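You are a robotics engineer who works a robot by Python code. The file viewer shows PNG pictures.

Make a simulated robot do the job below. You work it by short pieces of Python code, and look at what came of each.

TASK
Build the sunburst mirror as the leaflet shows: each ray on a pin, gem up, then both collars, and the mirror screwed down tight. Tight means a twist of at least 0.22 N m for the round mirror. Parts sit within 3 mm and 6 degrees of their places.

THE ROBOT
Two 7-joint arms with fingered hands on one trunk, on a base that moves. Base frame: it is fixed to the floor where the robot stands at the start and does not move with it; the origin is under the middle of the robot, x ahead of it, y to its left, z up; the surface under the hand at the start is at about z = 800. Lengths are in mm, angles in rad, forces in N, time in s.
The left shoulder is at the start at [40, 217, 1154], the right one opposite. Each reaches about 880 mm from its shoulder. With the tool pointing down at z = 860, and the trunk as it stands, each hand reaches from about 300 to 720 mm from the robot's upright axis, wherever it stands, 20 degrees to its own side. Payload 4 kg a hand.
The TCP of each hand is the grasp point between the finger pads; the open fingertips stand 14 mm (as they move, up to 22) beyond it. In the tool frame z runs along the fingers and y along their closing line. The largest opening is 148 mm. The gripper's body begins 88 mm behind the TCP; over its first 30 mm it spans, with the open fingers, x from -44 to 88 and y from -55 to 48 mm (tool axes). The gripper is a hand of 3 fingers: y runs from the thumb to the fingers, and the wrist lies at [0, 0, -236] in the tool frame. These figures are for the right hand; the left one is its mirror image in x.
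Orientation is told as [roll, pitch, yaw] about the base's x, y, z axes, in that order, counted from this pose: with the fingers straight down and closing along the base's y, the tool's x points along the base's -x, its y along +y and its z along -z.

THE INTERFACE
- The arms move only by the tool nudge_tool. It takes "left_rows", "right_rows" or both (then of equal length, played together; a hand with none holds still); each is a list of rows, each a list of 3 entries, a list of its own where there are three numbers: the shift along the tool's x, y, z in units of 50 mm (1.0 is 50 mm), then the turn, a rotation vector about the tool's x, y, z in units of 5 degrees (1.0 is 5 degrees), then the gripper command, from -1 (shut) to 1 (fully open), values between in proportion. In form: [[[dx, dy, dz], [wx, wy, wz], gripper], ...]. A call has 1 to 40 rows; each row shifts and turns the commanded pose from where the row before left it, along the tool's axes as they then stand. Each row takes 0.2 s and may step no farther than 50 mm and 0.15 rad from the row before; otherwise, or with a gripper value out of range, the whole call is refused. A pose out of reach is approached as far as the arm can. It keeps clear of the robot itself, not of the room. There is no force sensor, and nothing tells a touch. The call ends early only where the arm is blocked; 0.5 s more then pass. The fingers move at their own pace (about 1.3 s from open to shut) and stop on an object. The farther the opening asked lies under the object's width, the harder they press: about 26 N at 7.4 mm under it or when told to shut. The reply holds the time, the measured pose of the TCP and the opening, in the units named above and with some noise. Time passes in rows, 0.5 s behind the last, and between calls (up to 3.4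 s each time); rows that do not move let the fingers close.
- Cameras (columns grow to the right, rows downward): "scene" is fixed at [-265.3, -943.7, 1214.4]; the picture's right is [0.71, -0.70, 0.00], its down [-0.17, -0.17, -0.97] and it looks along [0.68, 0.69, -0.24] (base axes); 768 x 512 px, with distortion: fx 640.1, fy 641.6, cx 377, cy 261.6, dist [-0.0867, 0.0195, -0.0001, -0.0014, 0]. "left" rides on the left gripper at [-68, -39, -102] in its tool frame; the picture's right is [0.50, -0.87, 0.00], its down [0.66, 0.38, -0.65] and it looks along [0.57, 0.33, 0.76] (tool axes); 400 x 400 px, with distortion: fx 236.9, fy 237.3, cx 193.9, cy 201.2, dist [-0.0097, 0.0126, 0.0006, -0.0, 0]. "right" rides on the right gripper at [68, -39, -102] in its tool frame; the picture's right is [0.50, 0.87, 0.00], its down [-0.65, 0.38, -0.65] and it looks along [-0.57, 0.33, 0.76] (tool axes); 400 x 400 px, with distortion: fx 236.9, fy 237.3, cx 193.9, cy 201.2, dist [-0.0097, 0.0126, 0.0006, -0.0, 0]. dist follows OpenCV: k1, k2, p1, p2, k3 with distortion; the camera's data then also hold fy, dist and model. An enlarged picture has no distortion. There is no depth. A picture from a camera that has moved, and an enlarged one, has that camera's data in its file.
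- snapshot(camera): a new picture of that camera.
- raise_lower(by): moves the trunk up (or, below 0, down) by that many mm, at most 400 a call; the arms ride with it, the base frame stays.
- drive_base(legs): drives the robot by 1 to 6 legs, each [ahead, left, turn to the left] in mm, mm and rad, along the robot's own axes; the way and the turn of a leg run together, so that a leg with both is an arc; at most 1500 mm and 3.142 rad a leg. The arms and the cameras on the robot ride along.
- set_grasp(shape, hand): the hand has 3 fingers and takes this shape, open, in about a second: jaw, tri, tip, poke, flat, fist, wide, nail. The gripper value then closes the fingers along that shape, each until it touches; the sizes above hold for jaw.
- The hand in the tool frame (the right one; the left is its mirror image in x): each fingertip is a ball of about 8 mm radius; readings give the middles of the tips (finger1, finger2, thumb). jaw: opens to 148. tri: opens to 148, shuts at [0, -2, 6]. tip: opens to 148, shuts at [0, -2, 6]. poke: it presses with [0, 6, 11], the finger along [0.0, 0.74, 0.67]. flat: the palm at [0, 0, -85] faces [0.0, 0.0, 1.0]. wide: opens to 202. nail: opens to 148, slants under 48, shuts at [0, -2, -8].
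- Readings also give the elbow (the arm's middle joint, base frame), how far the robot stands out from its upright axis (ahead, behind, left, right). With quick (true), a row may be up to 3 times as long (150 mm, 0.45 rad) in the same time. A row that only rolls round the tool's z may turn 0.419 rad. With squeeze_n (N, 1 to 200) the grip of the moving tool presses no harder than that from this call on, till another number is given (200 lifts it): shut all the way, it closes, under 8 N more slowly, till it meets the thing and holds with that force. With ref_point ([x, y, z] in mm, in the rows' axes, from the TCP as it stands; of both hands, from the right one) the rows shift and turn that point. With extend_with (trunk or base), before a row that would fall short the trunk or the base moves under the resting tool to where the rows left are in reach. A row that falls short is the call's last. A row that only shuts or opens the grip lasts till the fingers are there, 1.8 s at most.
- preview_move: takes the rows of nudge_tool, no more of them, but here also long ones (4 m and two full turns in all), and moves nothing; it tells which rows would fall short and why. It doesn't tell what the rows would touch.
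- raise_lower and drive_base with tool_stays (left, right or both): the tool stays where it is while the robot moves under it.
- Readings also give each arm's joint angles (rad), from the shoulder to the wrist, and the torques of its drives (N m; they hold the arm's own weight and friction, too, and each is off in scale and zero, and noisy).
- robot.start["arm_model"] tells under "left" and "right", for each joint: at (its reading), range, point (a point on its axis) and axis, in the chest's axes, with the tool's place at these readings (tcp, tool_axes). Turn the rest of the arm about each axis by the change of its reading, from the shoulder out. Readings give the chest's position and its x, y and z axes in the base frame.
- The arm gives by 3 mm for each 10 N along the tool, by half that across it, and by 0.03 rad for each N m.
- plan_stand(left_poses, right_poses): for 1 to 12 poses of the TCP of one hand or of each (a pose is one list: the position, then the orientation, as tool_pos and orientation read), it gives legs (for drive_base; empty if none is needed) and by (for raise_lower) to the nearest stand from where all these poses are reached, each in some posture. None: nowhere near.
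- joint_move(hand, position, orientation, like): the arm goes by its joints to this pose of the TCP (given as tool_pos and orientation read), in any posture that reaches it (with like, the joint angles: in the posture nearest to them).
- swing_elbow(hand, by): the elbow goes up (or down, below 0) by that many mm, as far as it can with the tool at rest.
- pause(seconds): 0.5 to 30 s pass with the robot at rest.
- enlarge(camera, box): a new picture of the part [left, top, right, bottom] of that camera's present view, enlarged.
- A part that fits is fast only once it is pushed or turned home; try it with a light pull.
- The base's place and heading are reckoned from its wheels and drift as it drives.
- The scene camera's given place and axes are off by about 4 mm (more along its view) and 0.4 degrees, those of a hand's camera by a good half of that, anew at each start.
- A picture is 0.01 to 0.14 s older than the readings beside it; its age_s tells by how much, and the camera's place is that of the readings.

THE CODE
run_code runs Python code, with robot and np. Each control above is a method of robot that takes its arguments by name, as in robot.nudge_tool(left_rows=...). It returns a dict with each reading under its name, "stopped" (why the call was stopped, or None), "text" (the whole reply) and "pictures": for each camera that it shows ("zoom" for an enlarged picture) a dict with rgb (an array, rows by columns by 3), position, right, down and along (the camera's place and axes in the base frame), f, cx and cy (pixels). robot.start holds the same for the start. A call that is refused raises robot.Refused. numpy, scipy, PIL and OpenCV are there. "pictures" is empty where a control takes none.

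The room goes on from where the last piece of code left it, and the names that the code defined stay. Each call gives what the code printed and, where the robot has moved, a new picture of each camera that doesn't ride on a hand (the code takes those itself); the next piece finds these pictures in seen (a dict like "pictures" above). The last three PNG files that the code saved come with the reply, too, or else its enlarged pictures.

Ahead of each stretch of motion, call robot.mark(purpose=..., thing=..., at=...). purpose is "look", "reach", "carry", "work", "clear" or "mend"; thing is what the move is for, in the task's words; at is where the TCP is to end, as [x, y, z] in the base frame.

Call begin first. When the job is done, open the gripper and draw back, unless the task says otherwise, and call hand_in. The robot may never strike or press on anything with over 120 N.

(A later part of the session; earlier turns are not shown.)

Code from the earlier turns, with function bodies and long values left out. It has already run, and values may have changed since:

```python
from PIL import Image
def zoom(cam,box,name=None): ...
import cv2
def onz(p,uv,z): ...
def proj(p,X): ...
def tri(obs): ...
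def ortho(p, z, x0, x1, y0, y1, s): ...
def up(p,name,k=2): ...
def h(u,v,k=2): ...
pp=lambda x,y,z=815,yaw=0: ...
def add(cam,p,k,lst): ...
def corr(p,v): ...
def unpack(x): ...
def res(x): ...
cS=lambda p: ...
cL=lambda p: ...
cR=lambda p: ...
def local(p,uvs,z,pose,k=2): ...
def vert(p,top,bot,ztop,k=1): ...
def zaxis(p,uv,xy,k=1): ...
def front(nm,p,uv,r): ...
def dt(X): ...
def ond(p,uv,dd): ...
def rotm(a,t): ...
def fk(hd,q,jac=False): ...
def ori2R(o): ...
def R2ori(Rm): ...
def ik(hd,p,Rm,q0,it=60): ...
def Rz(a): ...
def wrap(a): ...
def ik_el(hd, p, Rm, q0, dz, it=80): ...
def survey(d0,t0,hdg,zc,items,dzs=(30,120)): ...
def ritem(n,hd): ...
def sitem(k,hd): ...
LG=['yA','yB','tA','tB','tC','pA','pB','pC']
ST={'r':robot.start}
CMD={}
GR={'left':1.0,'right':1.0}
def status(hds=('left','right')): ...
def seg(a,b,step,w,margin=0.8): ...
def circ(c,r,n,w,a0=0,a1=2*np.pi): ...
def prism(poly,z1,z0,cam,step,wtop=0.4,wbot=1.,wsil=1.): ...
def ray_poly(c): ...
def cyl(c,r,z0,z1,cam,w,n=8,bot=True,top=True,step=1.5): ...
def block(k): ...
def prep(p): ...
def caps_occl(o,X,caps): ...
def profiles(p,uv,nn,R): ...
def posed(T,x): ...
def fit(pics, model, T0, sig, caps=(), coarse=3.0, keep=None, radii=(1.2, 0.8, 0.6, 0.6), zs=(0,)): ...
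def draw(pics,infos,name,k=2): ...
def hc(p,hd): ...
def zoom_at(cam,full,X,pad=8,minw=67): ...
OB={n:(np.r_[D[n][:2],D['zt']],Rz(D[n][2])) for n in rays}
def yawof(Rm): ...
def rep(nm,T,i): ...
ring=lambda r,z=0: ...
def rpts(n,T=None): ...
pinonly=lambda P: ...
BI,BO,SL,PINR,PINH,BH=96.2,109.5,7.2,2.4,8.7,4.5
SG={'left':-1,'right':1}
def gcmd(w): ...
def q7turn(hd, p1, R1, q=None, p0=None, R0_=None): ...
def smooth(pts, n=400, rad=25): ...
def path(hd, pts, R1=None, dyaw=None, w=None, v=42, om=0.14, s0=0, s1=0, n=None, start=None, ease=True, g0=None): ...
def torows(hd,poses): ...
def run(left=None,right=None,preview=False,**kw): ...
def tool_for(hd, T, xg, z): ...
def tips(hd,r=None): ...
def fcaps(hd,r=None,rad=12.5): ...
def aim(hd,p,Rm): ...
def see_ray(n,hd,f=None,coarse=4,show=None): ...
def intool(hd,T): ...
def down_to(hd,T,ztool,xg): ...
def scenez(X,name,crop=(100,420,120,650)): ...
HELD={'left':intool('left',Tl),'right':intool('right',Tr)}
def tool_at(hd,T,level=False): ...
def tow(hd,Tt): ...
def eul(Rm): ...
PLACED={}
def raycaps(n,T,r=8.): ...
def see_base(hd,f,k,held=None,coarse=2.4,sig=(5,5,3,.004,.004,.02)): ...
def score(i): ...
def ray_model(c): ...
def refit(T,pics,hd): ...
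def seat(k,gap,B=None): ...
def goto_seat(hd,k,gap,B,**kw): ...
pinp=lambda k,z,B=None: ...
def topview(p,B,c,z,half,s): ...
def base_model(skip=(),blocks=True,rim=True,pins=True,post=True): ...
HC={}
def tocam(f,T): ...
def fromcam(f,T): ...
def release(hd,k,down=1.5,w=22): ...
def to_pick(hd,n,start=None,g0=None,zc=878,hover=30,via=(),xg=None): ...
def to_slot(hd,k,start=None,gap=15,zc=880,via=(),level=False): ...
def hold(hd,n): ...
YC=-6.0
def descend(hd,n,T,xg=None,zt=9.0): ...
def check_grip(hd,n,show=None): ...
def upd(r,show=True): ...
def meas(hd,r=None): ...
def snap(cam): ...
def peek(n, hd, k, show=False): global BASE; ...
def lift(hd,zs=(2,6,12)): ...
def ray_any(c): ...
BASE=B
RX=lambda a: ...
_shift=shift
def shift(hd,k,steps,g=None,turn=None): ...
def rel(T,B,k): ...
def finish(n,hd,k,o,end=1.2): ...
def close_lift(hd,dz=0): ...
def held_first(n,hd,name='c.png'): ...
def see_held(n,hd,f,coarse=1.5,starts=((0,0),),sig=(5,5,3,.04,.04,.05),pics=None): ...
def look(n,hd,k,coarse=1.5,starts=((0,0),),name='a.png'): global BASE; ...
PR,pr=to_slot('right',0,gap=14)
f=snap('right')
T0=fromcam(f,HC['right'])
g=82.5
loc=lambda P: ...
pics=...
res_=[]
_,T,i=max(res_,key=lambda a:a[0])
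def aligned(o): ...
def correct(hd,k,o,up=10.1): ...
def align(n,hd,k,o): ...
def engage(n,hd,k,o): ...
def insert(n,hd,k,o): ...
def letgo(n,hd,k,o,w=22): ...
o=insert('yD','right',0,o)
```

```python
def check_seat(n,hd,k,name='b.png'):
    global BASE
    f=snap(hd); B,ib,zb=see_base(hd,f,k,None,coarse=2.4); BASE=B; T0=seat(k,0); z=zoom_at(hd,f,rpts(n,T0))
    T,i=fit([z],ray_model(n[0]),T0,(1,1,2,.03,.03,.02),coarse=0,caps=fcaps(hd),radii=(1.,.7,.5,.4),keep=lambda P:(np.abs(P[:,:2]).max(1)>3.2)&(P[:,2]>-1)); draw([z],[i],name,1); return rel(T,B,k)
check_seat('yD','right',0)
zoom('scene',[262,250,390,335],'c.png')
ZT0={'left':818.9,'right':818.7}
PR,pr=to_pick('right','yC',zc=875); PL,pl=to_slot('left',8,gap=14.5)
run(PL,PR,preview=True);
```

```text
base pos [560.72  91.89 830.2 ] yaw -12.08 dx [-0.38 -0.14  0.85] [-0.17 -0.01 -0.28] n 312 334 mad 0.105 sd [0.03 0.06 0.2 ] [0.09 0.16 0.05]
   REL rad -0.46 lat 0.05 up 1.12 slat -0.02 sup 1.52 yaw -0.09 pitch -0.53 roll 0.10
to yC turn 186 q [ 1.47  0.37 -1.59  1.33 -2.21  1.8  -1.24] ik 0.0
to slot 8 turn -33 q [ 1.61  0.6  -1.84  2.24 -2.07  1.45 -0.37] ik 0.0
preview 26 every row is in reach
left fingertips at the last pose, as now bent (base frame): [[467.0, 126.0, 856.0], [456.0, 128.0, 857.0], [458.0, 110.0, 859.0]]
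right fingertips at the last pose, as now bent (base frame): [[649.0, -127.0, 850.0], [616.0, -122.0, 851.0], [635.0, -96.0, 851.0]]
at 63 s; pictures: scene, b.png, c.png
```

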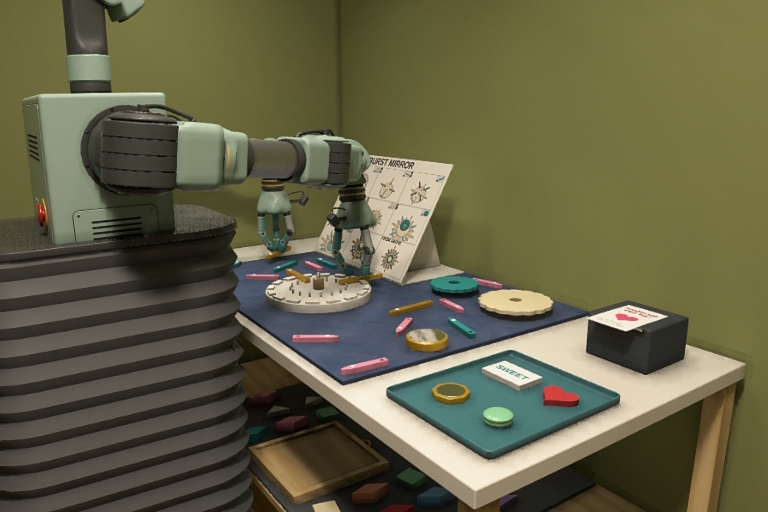

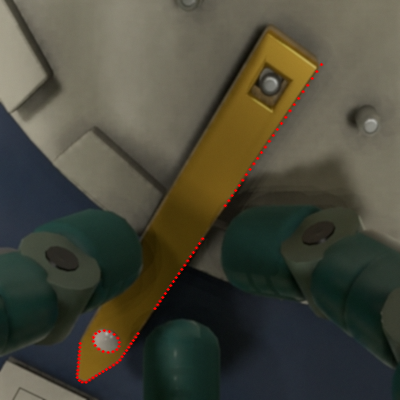

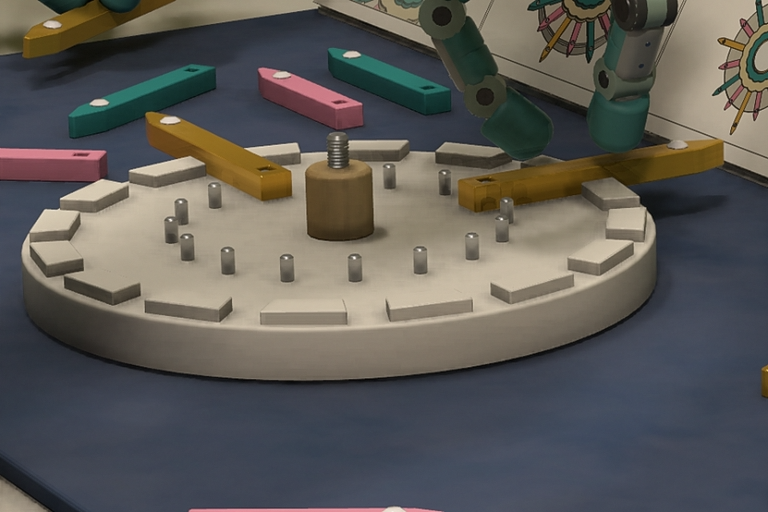

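```python
def check_seat(n,hd,k,name='b.png'):
    global BASE
    f=snap(hd); B,ib,zb=see_base(hd,f,k,None,coarse=2.4); BASE=B; T0=seat(k,0); z=zoom_at(hd,f,rpts(n,T0))
    T,i=fit([z],ray_model(n[0]),T0,(1,1,1.5,.02,.02,.02),coarse=0,caps=fcaps(hd),radii=(1.,.7,.5,.4),keep=lambda P:(np.abs(P[:,:2]).max(1)>3.2)&((P[:,2]>-1)|(P[:,0]<30)|(P[:,0]>58))); draw([z],[i],name,1); return rel(T,B,k)
robot.mark(purpose='carry',thing='yellow ray',at=pl.tolist())
PL=hold('left',8)+PL; n=max(len(PL),len(PR)); PL+=[PL[-1]]*(n-len(PL)+2)
run(PL,PR); status()
T,B,o=look('yA','left',8,coarse=4.2)
Tn,i=see_ray('yC','right',coarse=6,show='c.png')
```

```text
left pos [462.4 125.6 863.2] ori [ -7.96   2.52 -11.69] w 9.2 q [ 1.48  0.64 -1.68  2.26 -2.18  1.62 -0.43] elb [ 424.  522. 1126.]
    err [-2.24  0.44  1.61] [-0.12 -0.21  0.3 ] tips [[-5.1, 1.6, 5.2], [5.4, 3.0, 5.5], [-0.5, -15.2, 5.4]]
right pos [ 633.7 -113.5  857.4] ori [ -0.11   0.   173.55] w 35.0 q [ 1.62  0.35 -1.87  1.36 -1.92  1.55 -1.11] elb [ 467. -199. 1167.]
    err [-0.64  1.91  2.08] [ 0.11 -0.01 -0.17] tips [[21.9, 12.8, 6.3], [-23.5, 12.3, 5.7], [-0.2, -26.1, 6.1]]
t 69.3 base [88.9, 95.1, -0.188] chest [100.4, 95.7, 1154.3]
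held yA score 4.87 mad 0.050 in tool [-43.77  -9.81   9.37] ypr [168.3   -0.15   0.07]
base pos [561.79  92.89 828.45] yaw -12.01 dx [ 1.06  1.   -1.75] [-0.02 -0.03  0.07] n 358 373 mad 0.124 sd [0.03 0.05 0.19] [0.1  0.14 0.03]
   REL rad 0.85 lat -0.48 up 14.71 slat -0.25 sup 14.72 yaw 0.32 pitch -0.01 roll -0.12
yC pos [ 676.01 -114.88  819.61] yaw 173.76 dx [-1.76  0.29  0.91] [ 0.14 -0.03  0.05] n 244 249 mad 0.080 sd [0.08 0.08 0.3 ] [0.16 0.15 0.06]
at 69 s; pictures: scene, a.png, c.png
```

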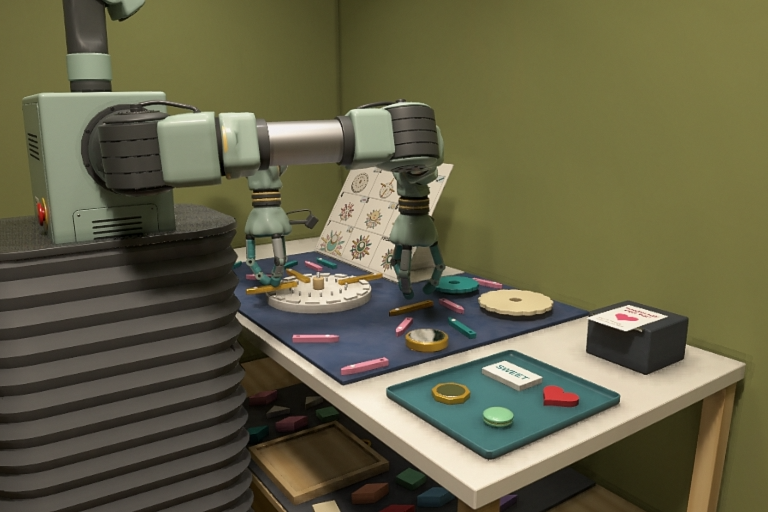

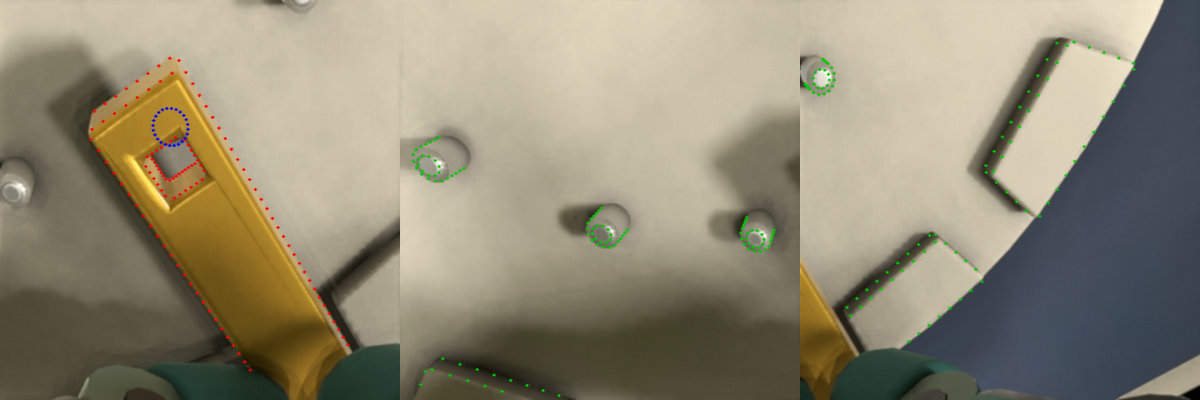

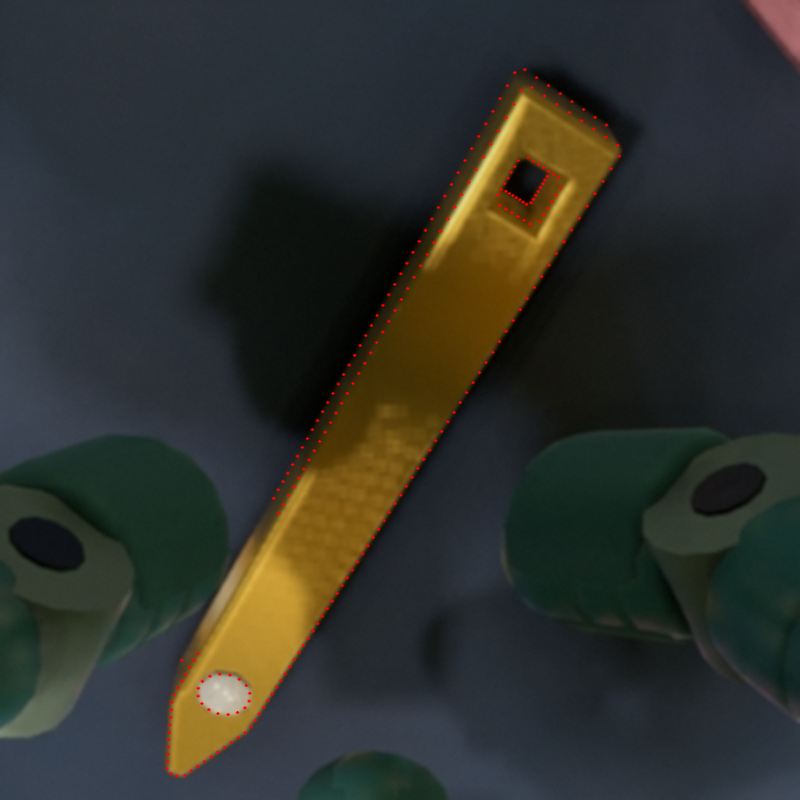

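```python
ZG=10.2
PL=correct('left',8,o); PR=descend('right','yC',Tn,zt=ZG)
run(PL,PR+[PR[-1]]); T,B,o=look('yA','left',8,coarse=.6)
o=insert('yA','left',8,o); letgo('yA','left',8,o)
Tn=check_grip('right','yC'); status()
```

```text
held yA score 4.94 mad 0.037 in tool [-43.82  -9.92   8.94] ypr [167.73   0.03  -0.14]
base pos [561.68  93.3  828.15] yaw -12.08 dx [-0.1   0.41 -0.3 ] [ 0.02 -0.25 -0.07] n 349 363 mad 0.123 sd [0.03 0.05 0.19] [0.1  0.14 0.03]
   REL rad -0.23 lat 0.77 up 9.10 slat 0.63 sup 9.16 yaw -0.19 pitch -0.07 roll -0.26
   in-hand change [ 0.16 -0.33  0.3 ] [0.25 1.65 1.52] score 5.19
base pos [562.11  93.59 828.34] yaw -11.98 dx [0.42 0.29 0.19] [-0.03 -0.09  0.1 ] n 349 365 mad 0.122 sd [0.03 0.05 0.19] [0.1  0.14 0.03]
   REL rad 0.62 lat -0.62 up 7.05 slat -0.59 sup 5.98 yaw 0.04 pitch 1.42 roll 1.25
   in-hand change [ 0.1  -0.12 -0.01] [0.26 0.88 0.34] score 5.24
base pos [563.    93.61 829.19] yaw -12.02 dx [0.89 0.02 0.86] [-0.04 -0.15 -0.04] n 344 358 mad 0.105 sd [0.03 0.05 0.18] [0.09 0.13 0.03]
   REL rad -0.48 lat -0.52 up 1.21 slat -0.48 sup 0.82 yaw 0.05 pitch 0.52 roll 0.15
base pos [562.55  92.81 829.7 ] yaw -11.94 dx [-0.45 -0.8   0.51] [-0.06  0.01  0.08] n 323 337 mad 0.118 sd [0.03 0.05 0.2 ] [0.12 0.15 0.04]
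   REL rad -0.14 lat -1.04 up -1.07 slat -0.76 sup -0.22 yaw 0.38 pitch -1.13 roll -2.40
yC pos [ 674.67 -115.61  819.46] yaw 173.77 dx [-1.34 -0.73  0.76] [ 0.14 -0.04  0.01] n 268 270 mad 0.084 sd [0.08 0.08 0.27] [0.16 0.14 0.06]
   in tool [43.47 -6.01 10.54] yaw off 0.2
left pos [462.44 125.8  857.54] ori [ -7.96   2.58 -12.26] w 23.1 q [ 1.47  0.64 -1.68  2.26 -2.19  1.61 -0.44] elb [ 421.  522. 1121.]
    err [-3.22  0.74 -0.  ] [-0.21 -0.28  0.22] tips [[-16.8, 10.2, 6.5], [16.5, 8.8, 6.1], [0.0, -18.6, 6.3]]
right pos [ 630.76 -116.97  829.83] ori [  0.29   0.23 174.01] w 35.0 q [ 1.58  0.35 -1.88  1.36 -1.95  1.51 -1.09] elb [ 468. -201. 1148.]
    err [-1.69  0.39  3.08] [-0.15 -0.22 -0.07] tips [[21.9, 12.8, 6.3], [-23.5, 12.3, 5.7], [-0.2, -26.1, 6.1]]
t 74.6 base [88.9, 95.1, -0.188] chest [100.4, 95.7, 1154.3]
at 75 s; pictures: scene, a.png, b.png
```

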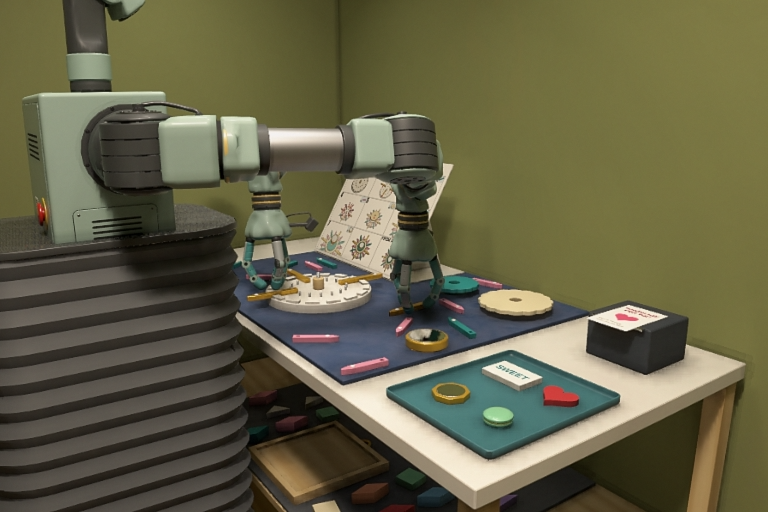

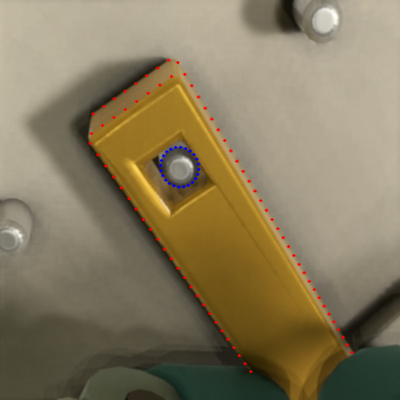

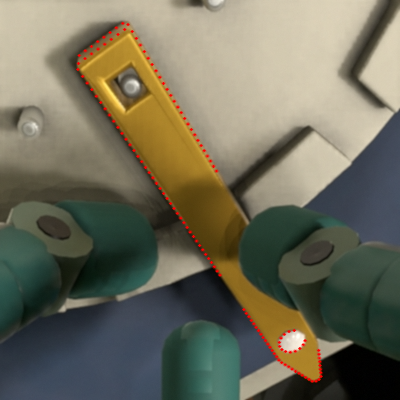

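```python
def close_lift(hd,T):
    HELD[hd]=intool(hd,T); t=HELD[hd][0]; dz=ZG-t[2]; dy=t[1]-YC; assert abs(dz)<3 and abs(dy)<4,(dz,dy)
    c=CMD[hd]; p=c[0]+[0,0,dz*(abs(dz)>.7)]+c[1][:,1]*dy*(abs(dy)>1.5); moved=np.linalg.norm(p-c[0])>0
    return [(p,c[1],GR[hd])]*(2 if moved else 0)+[(p,c[1],-1)]*3+[(p+[0,0,z],c[1],-1) for z in(1,2,3,4.5,7,10)]
def held_first(n,hd,name='c.png'):
    s=SG[hd]; HC.pop(hd,None); f=snap(hd); ty=np.array(ST['r'][hd+'_fingertips'])
    HELD[hd]=(np.array([HELD[hd][0][0],ty[2,1]+4.5,10.5]),np.diag([-s,s,-1.])@RX(6*s))
    T,i,z=see_held(n,hd,f,coarse=3,starts=((0,0),(0,-5*s),(0,4*s),(2,-3*s),(-2,0))); draw(z,[i],name,1)
    assert score(i)>3.5 and ST['r'][hd+'_width']>5 and HELD[hd][0][2]<14.5,'not held'; return T
def name_of(n): return {'y':'yellow','t':'teal','p':'pink'}[n[0]]+' ray'
robot.mark(purpose='reach',thing='yellow ray',at=meas('right')[0].tolist())
run(right=close_lift('right',Tn),squeeze_n=8); status(['right']); held_first('yC','right')
for n in LG:
    if n[0]!='y': OB[n]=(OB[n][0]+[-1.3,-3.3,0],OB[n][1])
PL,pl=to_pick('left','tB'); PR,pr=to_slot('right',12,gap=14.5)
robot.mark(purpose='carry',thing='yellow ray',at=pr.tolist())
def together(A,B_,dA=0,dB=0,settle=2):
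    A=hold('left',dA)+A; B_=hold('right',dB)+B_; n=max(len(A),len(B_))+settle
    return run(A+[A[-1]]*(n-len(A)),B_+[B_[-1]]*(n-len(B_)))
together(PL,PR); status()
T,B,o=look('yC','right',12,coarse=4.2)
Tn,i=see_ray('tB','left',coarse=6); draw([i['S'][0]['p']],[i],'b.png',1)
```

```text
right pos [ 633.1 -117.4  837.7] ori [  0.29   0.23 173.89] w 8.1 q [ 1.59  0.35 -1.88  1.36 -1.94  1.52 -1.1 ] elb [ 466. -204. 1154.]
    err [ 0.64 -0.04  0.95] [-0.26 -0.19 -0.13] tips [[5.6, 2.5, 5.0], [-6.5, 3.2, 4.7], [-0.1, -13.6, 4.6]]
t 77.4 base [88.9, 95.1, -0.188] chest [100.4, 95.7, 1154.3]
held yC score 5.83 mad 0.052 in tool [43.63 -8.83 10.77] ypr [174.05   0.79   6.27]
to tB turn 31 q [ 1.42  0.99 -1.54  1.65 -2.22  1.79 -0.95] ik 0.0
to slot 12 turn 84 q [ 1.67  0.22 -1.91  1.59 -1.82  1.53 -2.26] ik 0.0
left pos [654.3 357.2 858. ] ori [ 0.   -0.06 18.33] w 36.0 q [ 1.57  1.   -1.75  1.67 -2.09  1.66 -0.89] elb [ 332.  619. 1150.]
    err [-1.95  3.16  0.16] [ 0.02 -0.05 -0.11] tips [[-22.8, 12.7, 5.8], [22.3, 12.9, 5.8], [-0.7, -26.0, 6.2]]
right pos [549.7  -9.8 863.1] ori [  -5.44   -0.63 -102.27] w 7.8 q [ 1.69  0.22 -1.92  1.62 -1.82  1.52 -2.23] elb [ 475. -153. 1189.]
    err [-0.85  0.83 -0.78] [-0.05 -0.21 -0.27] tips [[5.6, 2.5, 5.0], [-6.5, 3.2, 4.7], [-0.1, -13.6, 4.6]]
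t 80.9 base [88.9, 95.1, -0.188] chest [100.1, 96.3, 1153.6]
held yC score 4.52 mad 0.046 in tool [43.61 -8.97 11.41] ypr [-102.01   -0.52    2.11]
base pos [558.98  92.54 829.61] yaw -11.70 dx [-3.57 -0.28 -0.1 ] [0.18 0.36 0.24] n 369 381 mad 0.137 sd [0.05 0.03 0.19] [0.15 0.09 0.04]
   REL rad -2.93 lat 1.03 up 15.30 slat 0.79 sup 15.60 yaw -0.32 pitch -0.40 roll 2.13
tB pos [696.96 359.92 818.65] yaw -161.81 dx [ 0.78 -1.88 -0.25] [-0.02 -0.08 -0.26] n 197 201 mad 0.072 sd [0.09 0.07 0.34] [0.16 0.15 0.07]
at 81 s; pictures: scene, c.png, a.png, b.png
```

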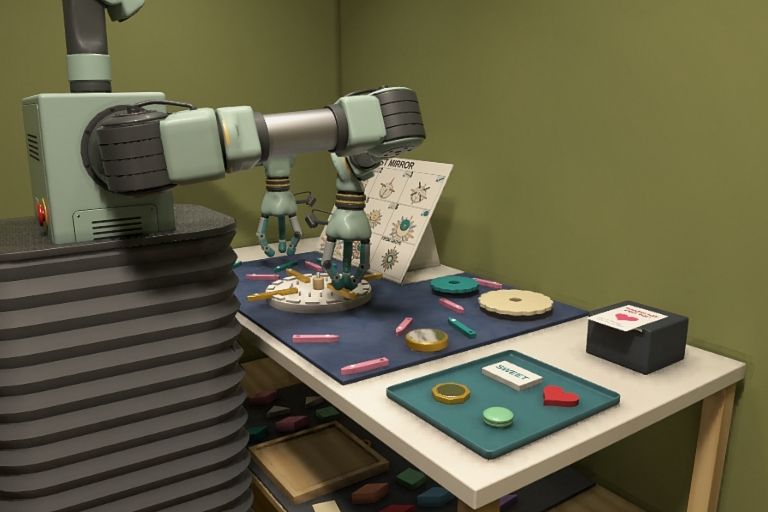

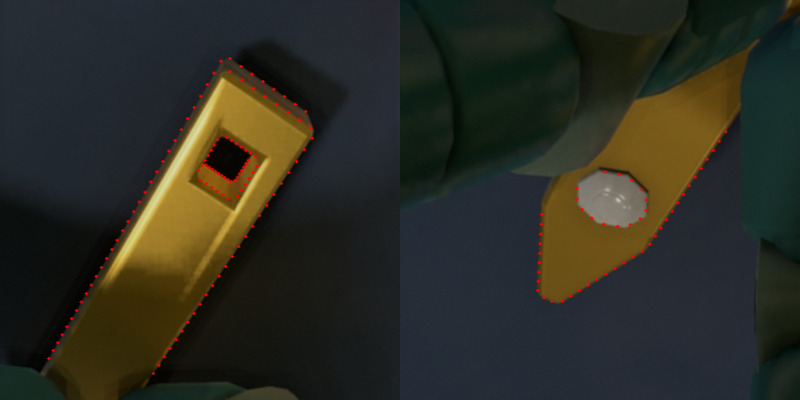

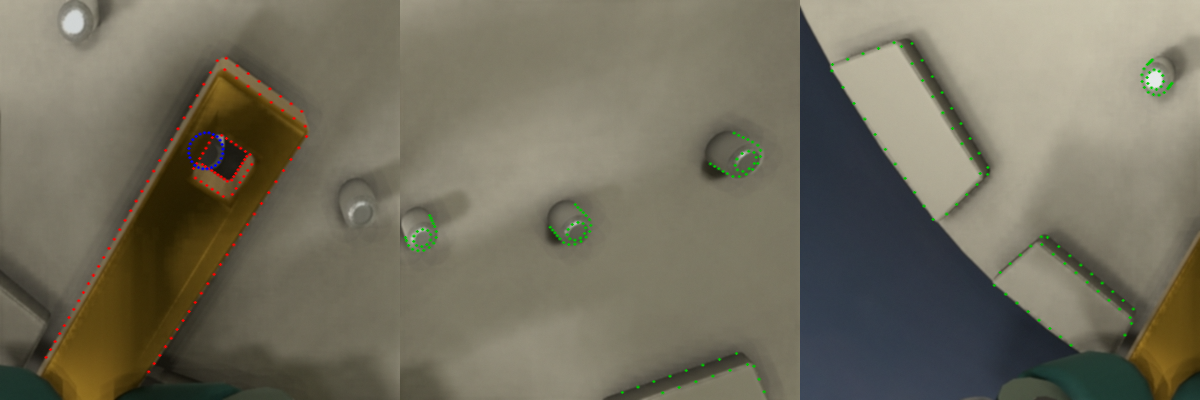

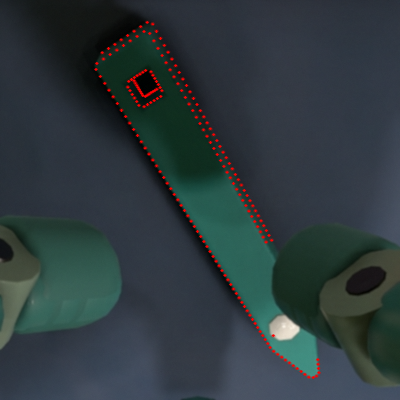

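```python
other={'left':'right','right':'left'}
def place_step(n,hd,k,o,nn=None,Tn=None,w=22):
    oh=other[hd]; P={hd:correct(hd,k,o)}
    if nn: Q=descend(oh,nn,Tn,zt=ZG); P[oh]=Q+[Q[-1]]
    run(**P); T,B,o=look(n,hd,k,coarse=.6)
    o=insert(n,hd,k,o); letgo(n,hd,k,o,w)
    if nn: return check_grip(oh,nn)
Tn=place_step('yC','right',12,o,'tB',Tn); status()
```

```text
held yC score 4.49 mad 0.038 in tool [43.66 -8.97 10.92] ypr [-101.57   -0.34   -0.25]
base pos [559.43  92.32 829.57] yaw -11.78 dx [ 0.45 -0.22 -0.04] [ 0.25  0.19 -0.09] n 347 369 mad 0.164 sd [0.06 0.03 0.2 ] [0.16 0.09 0.04]
   REL rad 0.13 lat 0.15 up 11.13 slat 0.31 sup 11.45 yaw 0.21 pitch -0.43 roll 0.00
   in-hand change [0.26 0.24 0.1 ] [-0.29  2.12 -0.08] score 4.08
base pos [559.96  92.96 829.63] yaw -11.79 dx [0.54 0.64 0.07] [ 0.19 -0.05 -0.  ] n 342 359 mad 0.167 sd [0.06 0.03 0.2 ] [0.16 0.09 0.04]
   REL rad 0.79 lat -0.68 up 6.61 slat -1.12 sup 5.24 yaw -0.60 pitch 1.83 roll -0.49
Traceback (most recent call last):
  File "code62", line 9, in <module>
    Tn=place_step('yC','right',12,o,'tB',Tn); status()
  File "code62", line 7, in place_step
    o=insert(n,hd,k,o); letgo(n,hd,k,o,w)
  File "code57", line 19, in insert
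    o=align(n,hd,k,o); o=engage(n,hd,k,o); T,B,o=finish(n,hd,k,o)
                         ~~~~~~^^^^^^^^^^
  File "code57", line 17, in engage
    T,B,o2=peek(n,hd,k); assert o2['up']<7.7 and abs(o2['pitch']-o['pitch'])<2,'not on the pin'; return o2
                                ^^^^^^^^^^^^^^^^^^^^^^^^^^^^^^^^^^^^^^^^^^^^^^
AssertionError: not on the pin
at 84 s; pictures: scene, a.png
```

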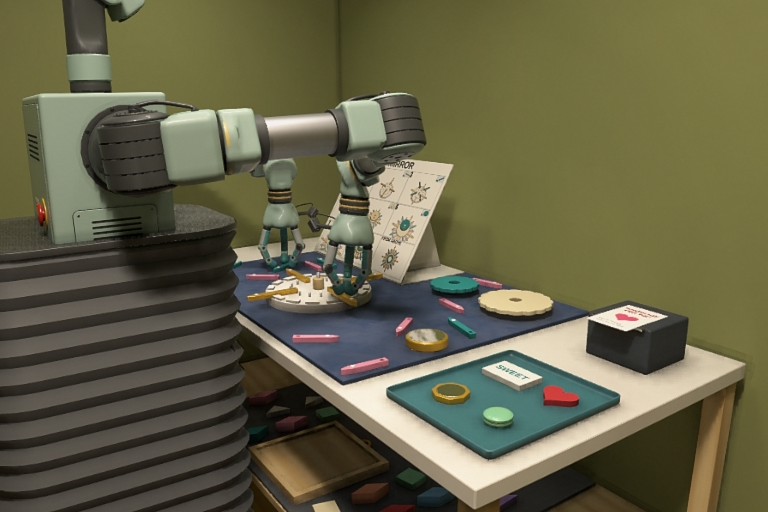

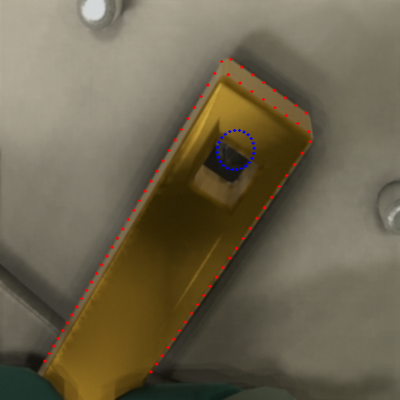

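```python
run(right=shift('right',12,[(-.55,.65,0)]*3)); T,B,o=peek('yC','right',12)
```

```text
in-hand change [0.21 0.14 0.54] [-0.09  2.4  -1.33] score 4.30
base pos [559.32  91.98 829.52] yaw -11.80 dx [-0.64 -0.98 -0.12] [ 0.2   0.05 -0.02] n 342 359 mad 0.167 sd [0.05 0.03 0.2 ] [0.16 0.09 0.04]
   REL rad 0.59 lat -0.36 up 6.77 slat -0.67 sup 5.38 yaw -0.42 pitch 1.85 roll -1.79
at 85 s; pictures: scene, a.png
```

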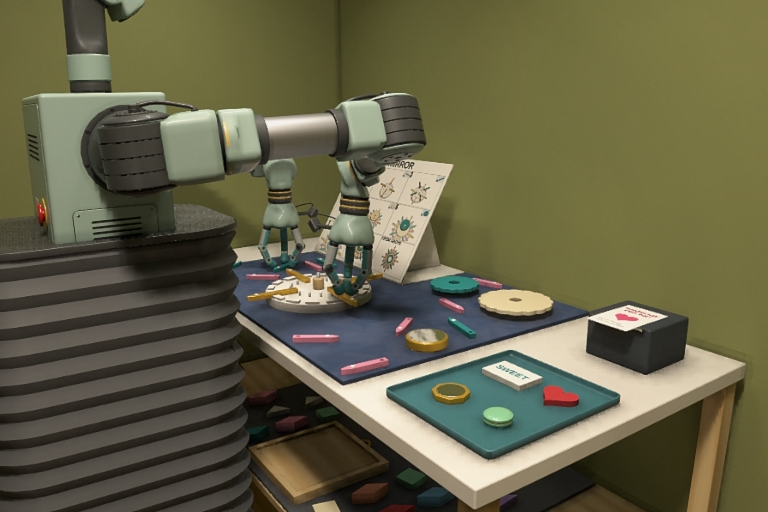

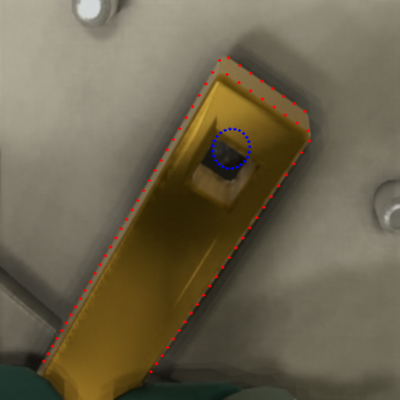

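```python
z=zoom('scene',[310,272,374,315]); Image.fromarray((np.sqrt(np.asarray(z['rgb'])/255.)*255).astype(np.uint8)).save('a.png')
f=snap('right'); z=zoom_at('right',f,[seat(12,5)[0]],minw=45); im=(np.sqrt(np.asarray(z['rgb'])/255.)*255*1.3).clip(0,255).astype(np.uint8); Image.fromarray(im).resize((600,600)).save('b.png')
```

```text
at 85 s; pictures: a.png, b.png
```

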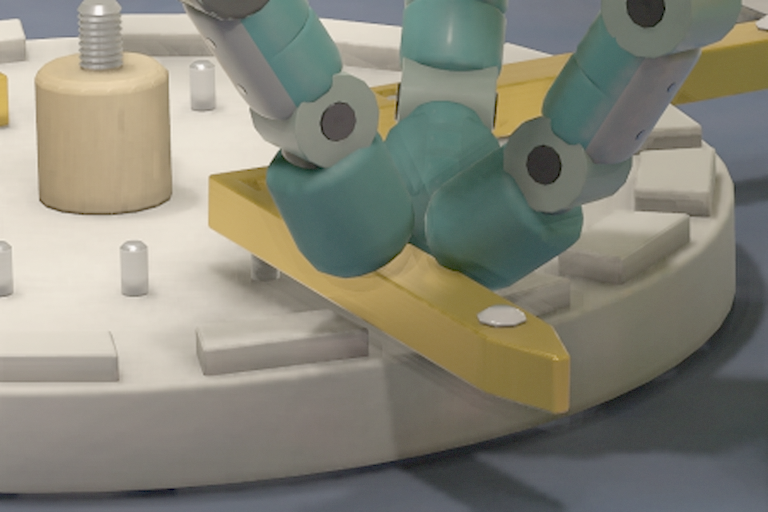

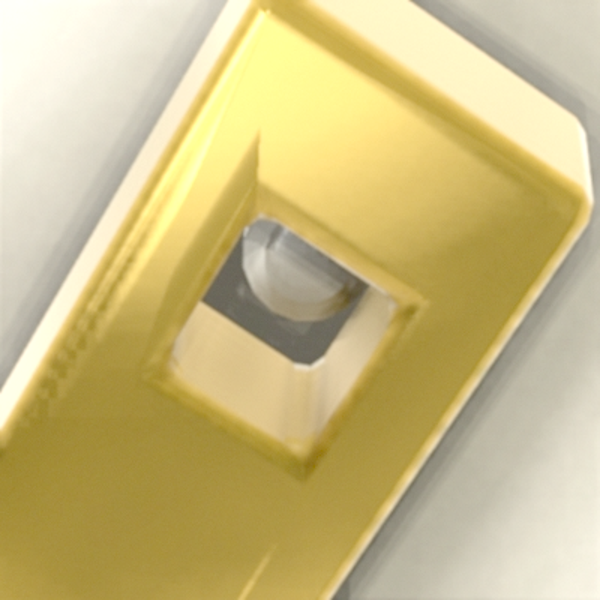

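```python
T=fromcam(f,tocam(f,T)); B,ib,zb=see_base('right',f,12,('yC',T),coarse=2.4); draw(zb[:2],[ib],'a.png',2); draw(zb[2:],[ib],'b.png',1)
ims=[]
for k in (14,13,12,11,10,9):
    z=zoom_at('right',f,[pinp(k,5,B)],minw=50); im=topview(z,B,60*np.array([np.cos(k*np.pi/8),np.sin(k*np.pi/8)]),PINH,5,26)
    for r in(1.35,2.35):
        for a in np.linspace(0,6.28,16,endpoint=False): cv2.circle(im,(int(130+26*r*np.cos(a)),int(130+26*r*np.sin(a))),1,(255,0,0),-1)
    ims.append(im)
Image.fromarray(np.hstack(ims)).save('c.png')
```

```text
base pos [559.32  91.98 829.52] yaw -11.80 dx [-0. -0.  0.] [0. 0. 0.] n 342 358 mad 0.158 sd [0.05 0.03 0.2 ] [0.16 0.08 0.04]
at 85 s; pictures: a.png, b.png, c.png
```

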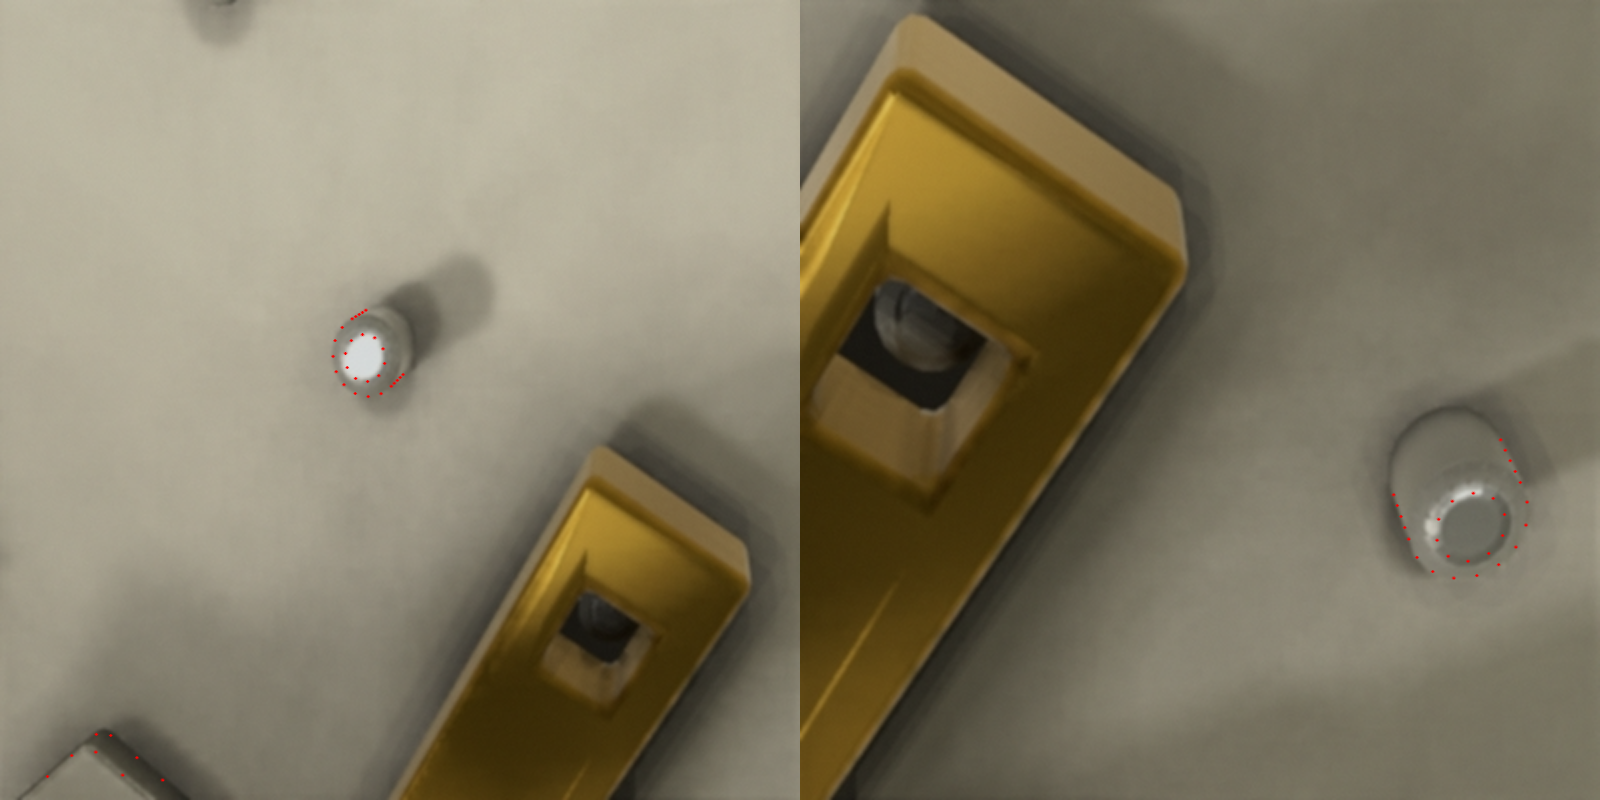

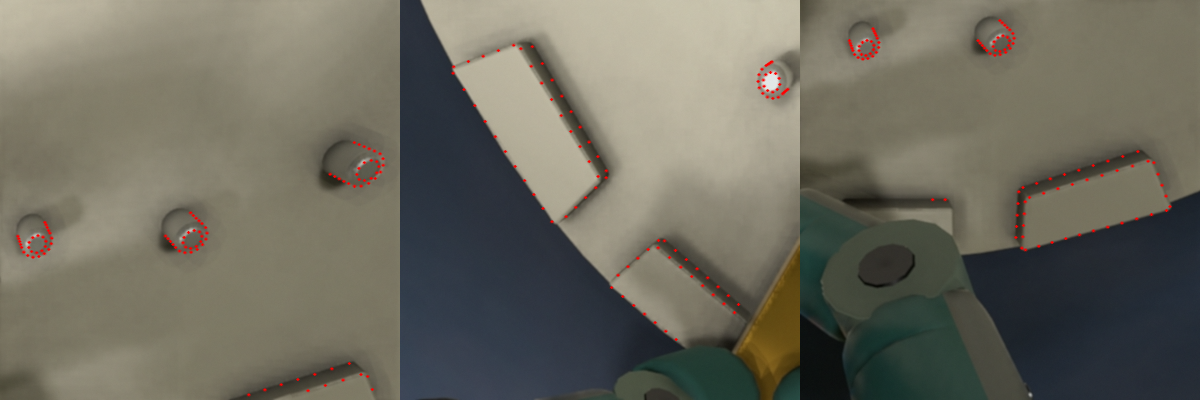

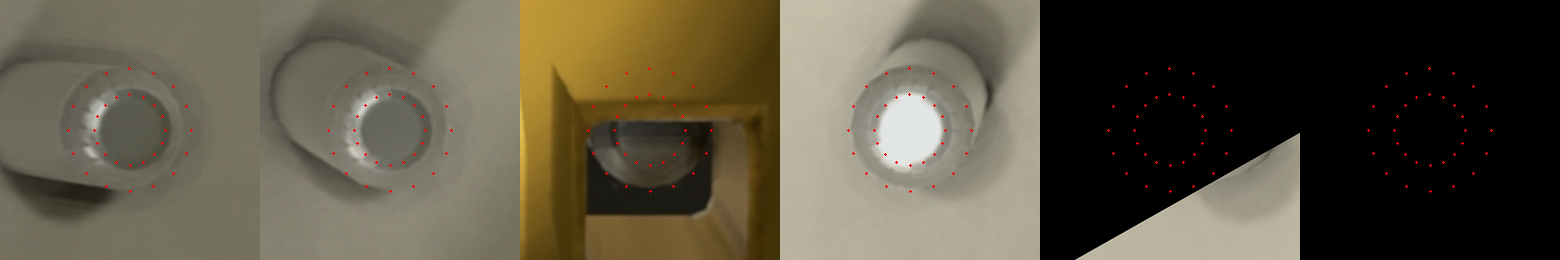

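```python
run(right=shift('right',12,[(-.6,.45,0),(-.6,.45,0),(-.6,.45,-.5),(-.6,.45,-.5)])); T,B,o=peek('yC','right',12)
```

```text
in-hand change [0.15 0.06 0.49] [-0.04  2.04 -1.08] score 4.36
base pos [559.11  91.75 831.04] yaw -11.83 dx [-0.21 -0.23  1.53] [ 0.15 -0.05 -0.03] n 341 359 mad 0.152 sd [0.05 0.03 0.19] [0.15 0.08 0.04]
   REL rad -0.57 lat 0.50 up 5.76 slat 0.24 sup 4.74 yaw -0.35 pitch 1.36 roll -1.48
at 86 s; pictures: scene, a.png
```

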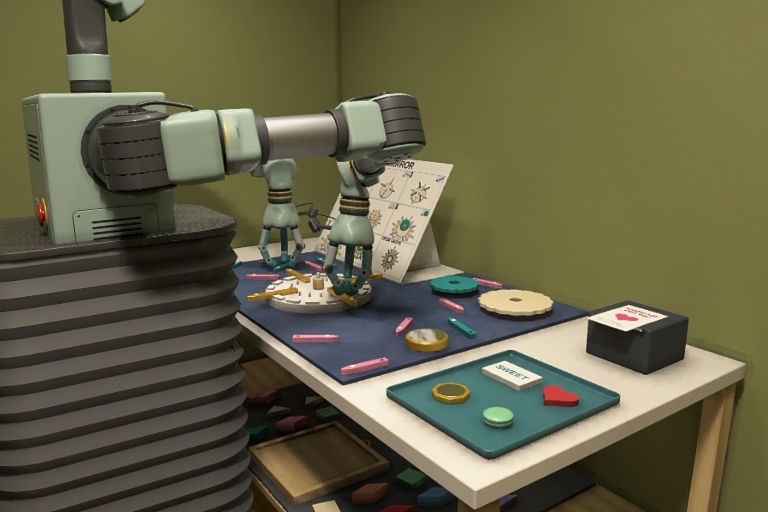

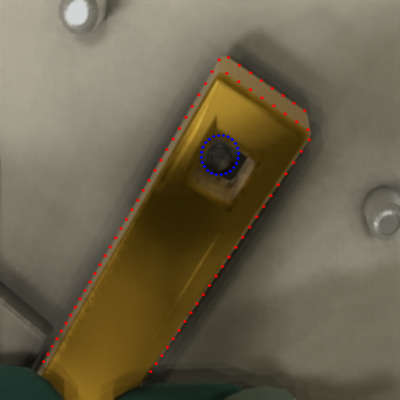

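```python
def engage(n,hd,k,o):
    dz=min(o['up'],o['sup'])-5.8; r_,l_=-.65*o['rad'],-.65*o['lat']; assert aligned(o) and 1<dz<6
    tn=(0,0,-o['yaw']*(abs(o['yaw'])>.3))
    run(**{hd:shift(hd,k,[(r_,l_,-min(.6,dz*.1)),(r_,l_,-dz*.35),(r_,l_,-dz*.7),(r_,l_,-dz),(r_,l_,-dz)],turn=tn)})
    T,B,o2=peek(n,hd,k); assert o2['up']<7.4 and abs(o2['pitch']-o['pitch'])<3 and max(abs(o2['rad']),abs(o2['lat']))<.95,'not on the pin'; return o2
T,B,o=finish('yC','right',12,o); assert o['sup']<3.8 and o['up']<4.5
letgo('yC','right',12,o); Tn=check_grip('left','tB')
```

```text
in-hand change [ 0.22 -0.14 -0.47] [0.12 1.7  2.21] score 4.46
base pos [558.6   92.67 829.06] yaw -11.84 dx [-0.51  0.92 -1.99] [ 0.1  -0.03 -0.01] n 350 368 mad 0.137 sd [0.06 0.03 0.19] [0.15 0.08 0.04]
   REL rad 0.51 lat 1.13 up 1.14 slat 1.04 sup 0.49 yaw -0.12 pitch 0.87 roll 1.84
base pos [559.36  91.21 829.33] yaw -11.74 dx [ 0.77 -1.46  0.27] [-0.01  0.02  0.1 ] n 315 331 mad 0.146 sd [0.06 0.03 0.21] [0.18 0.1  0.04]
   REL rad 0.08 lat 0.75 up 0.06 slat 0.45 sup 0.47 yaw -0.40 pitch -0.54 roll 1.45
tB pos [697.43 360.17 819.22] yaw -161.92 dx [0.48 0.25 0.32] [-0.03 -0.07 -0.11] n 229 234 mad 0.041 sd [0.09 0.08 0.27] [0.16 0.15 0.07]
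   in tool [-43.82  -3.98  10.47] yaw off 0.3
at 89 s; pictures: scene, a.png, b.png
```

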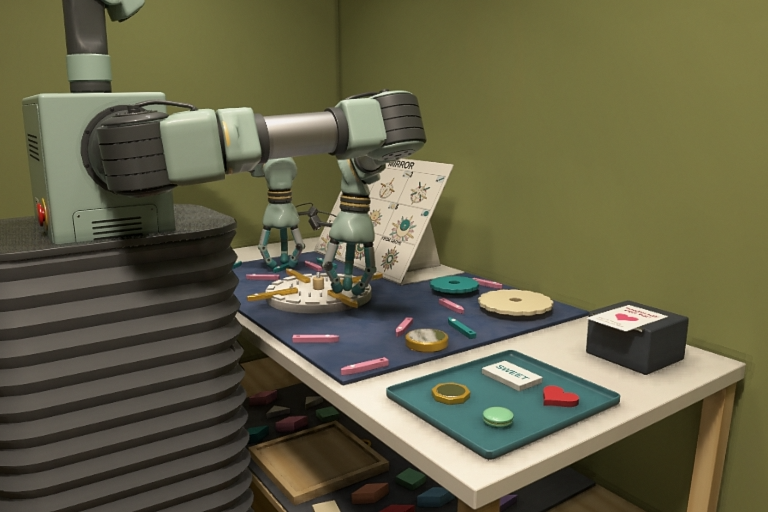

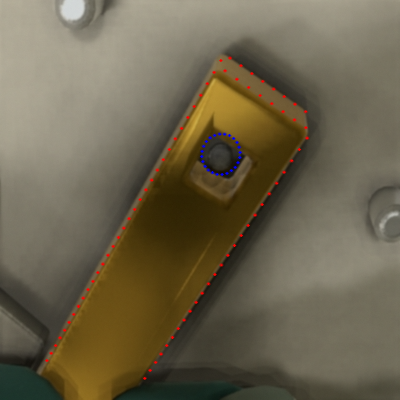

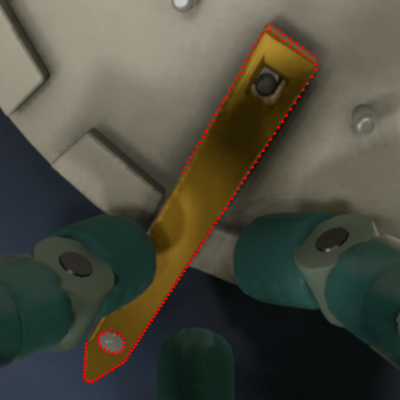

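```python
def carry_step(n,hd,k,Tn,nn=None,delay=0,via=(),via2=(),go=True):
    oh=other[hd]
    if Tn is not None:
        robot.mark(purpose='reach',thing=name_of(n),at=meas(hd)[0].tolist())
        run(**{hd:close_lift(hd,Tn)},squeeze_n=8); print('w',ST['r'][hd+'_width'],ST['r'][hd+'_fingertips']); held_first(n,hd)
    P={}; P[hd],p=to_slot(hd,k,gap=14.5,via=via); P[hd]=hold(hd,delay)+P[hd]
    P[oh]=to_pick(oh,nn,via=via2)[0] if nn else hold(oh,1)
    r=run(P['left'],P['right'],preview=True); assert 'every row is in reach' in r['text']
    robot.mark(purpose='carry',thing=name_of(n),at=p.tolist())
    together(P['left'],P['right']); status()
    T,B,o=look(n,hd,k,coarse=4.2); T2=None
    if nn: T2,i=see_ray(nn,oh,coarse=6); print('score',score(i)); draw([i['S'][0]['p']],[i],'b.png',1)
    return o,T2
o,Tn=carry_step('tB','left',6,Tn,'tD',delay=3)
```

```text
w 7.0 [[-6.2, 4.7, 4.4], [4.6, 4.3, 5.6], [0.0, -12.9, 6.0]]
held tB score 4.87 mad 0.037 in tool [-45.    -7.5   11.37] ypr [-161.15    0.18   -9.79]
to slot 6 turn -75 q [ 1.64  0.75 -1.86  2.08 -1.93  1.5  -1.52] ik 0.0
to tD turn -192 q [ 1.7   0.6  -2.02  1.41 -1.81  1.44  0.57] ik 0.0
preview 27 every row is in reach
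left fingertips at the last pose, as now bent (base frame): [[517.0, 180.0, 859.0], [511.0, 190.0, 858.0], [499.0, 176.0, 860.0]]
right fingertips at the last pose, as now bent (base frame): [[591.0, -258.0, 852.0], [606.0, -228.0, 852.0], [624.0, -255.0, 852.0]]
left pos [509.3 182.5 862.6] ori [ -9.4    0.52 -56.89] w 7.0 q [ 1.58  0.76 -1.8   2.09 -1.99  1.55 -1.52] elb [ 396.  561. 1153.]
    err [-4.16 -1.44 -0.98] [-0.03  0.03  0.27] tips [[-6.2, 4.7, 4.4], [4.6, 4.3, 5.6], [0.0, -12.9, 6.0]]
right pos [ 607.  -247.6  859.4] ori [-0.4  -0.11 65.55] w 34.9 q [ 1.5   0.65 -1.66  1.44 -2.14  1.72  0.51] elb [ 422. -301. 1139.]
    err [-1.24  0.2   2.95] [-0.06 -0.41 -0.17] tips [[23.2, 12.7, 6.2], [-21.3, 13.3, 6.3], [-0.4, -25.3, 6.2]]
t 99.0 base [88.9, 95.1, -0.188] chest [99.1, 94.0, 1158.6]
held tB score 4.62 mad 0.044 in tool [-44.9   -7.25  12.78] ypr [123.6   -1.35  -1.62]
base pos [561.43  92.11 829.22] yaw -11.93 dx [ 2.07  0.9  -0.1 ] [-0.42  0.38 -0.18] n 254 276 mad 0.177 sd [0.05 0.04 0.23] [0.16 0.11 0.04]
   REL rad 0.68 lat 2.06 up 12.27 slat 2.46 sup 12.83 yaw 0.53 pitch -0.74 roll -1.89
tD pos [ 595.17 -287.88  819.58] yaw 66.29 dx [0.88 1.53 0.88] [-0.03 -0.08  0.58] n 212 214 mad 0.078 sd [0.06 0.09 0.32] [0.15 0.16 0.07]
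score 4.517060986696209
at 99 s; pictures: scene, c.png, a.png, b.png
```

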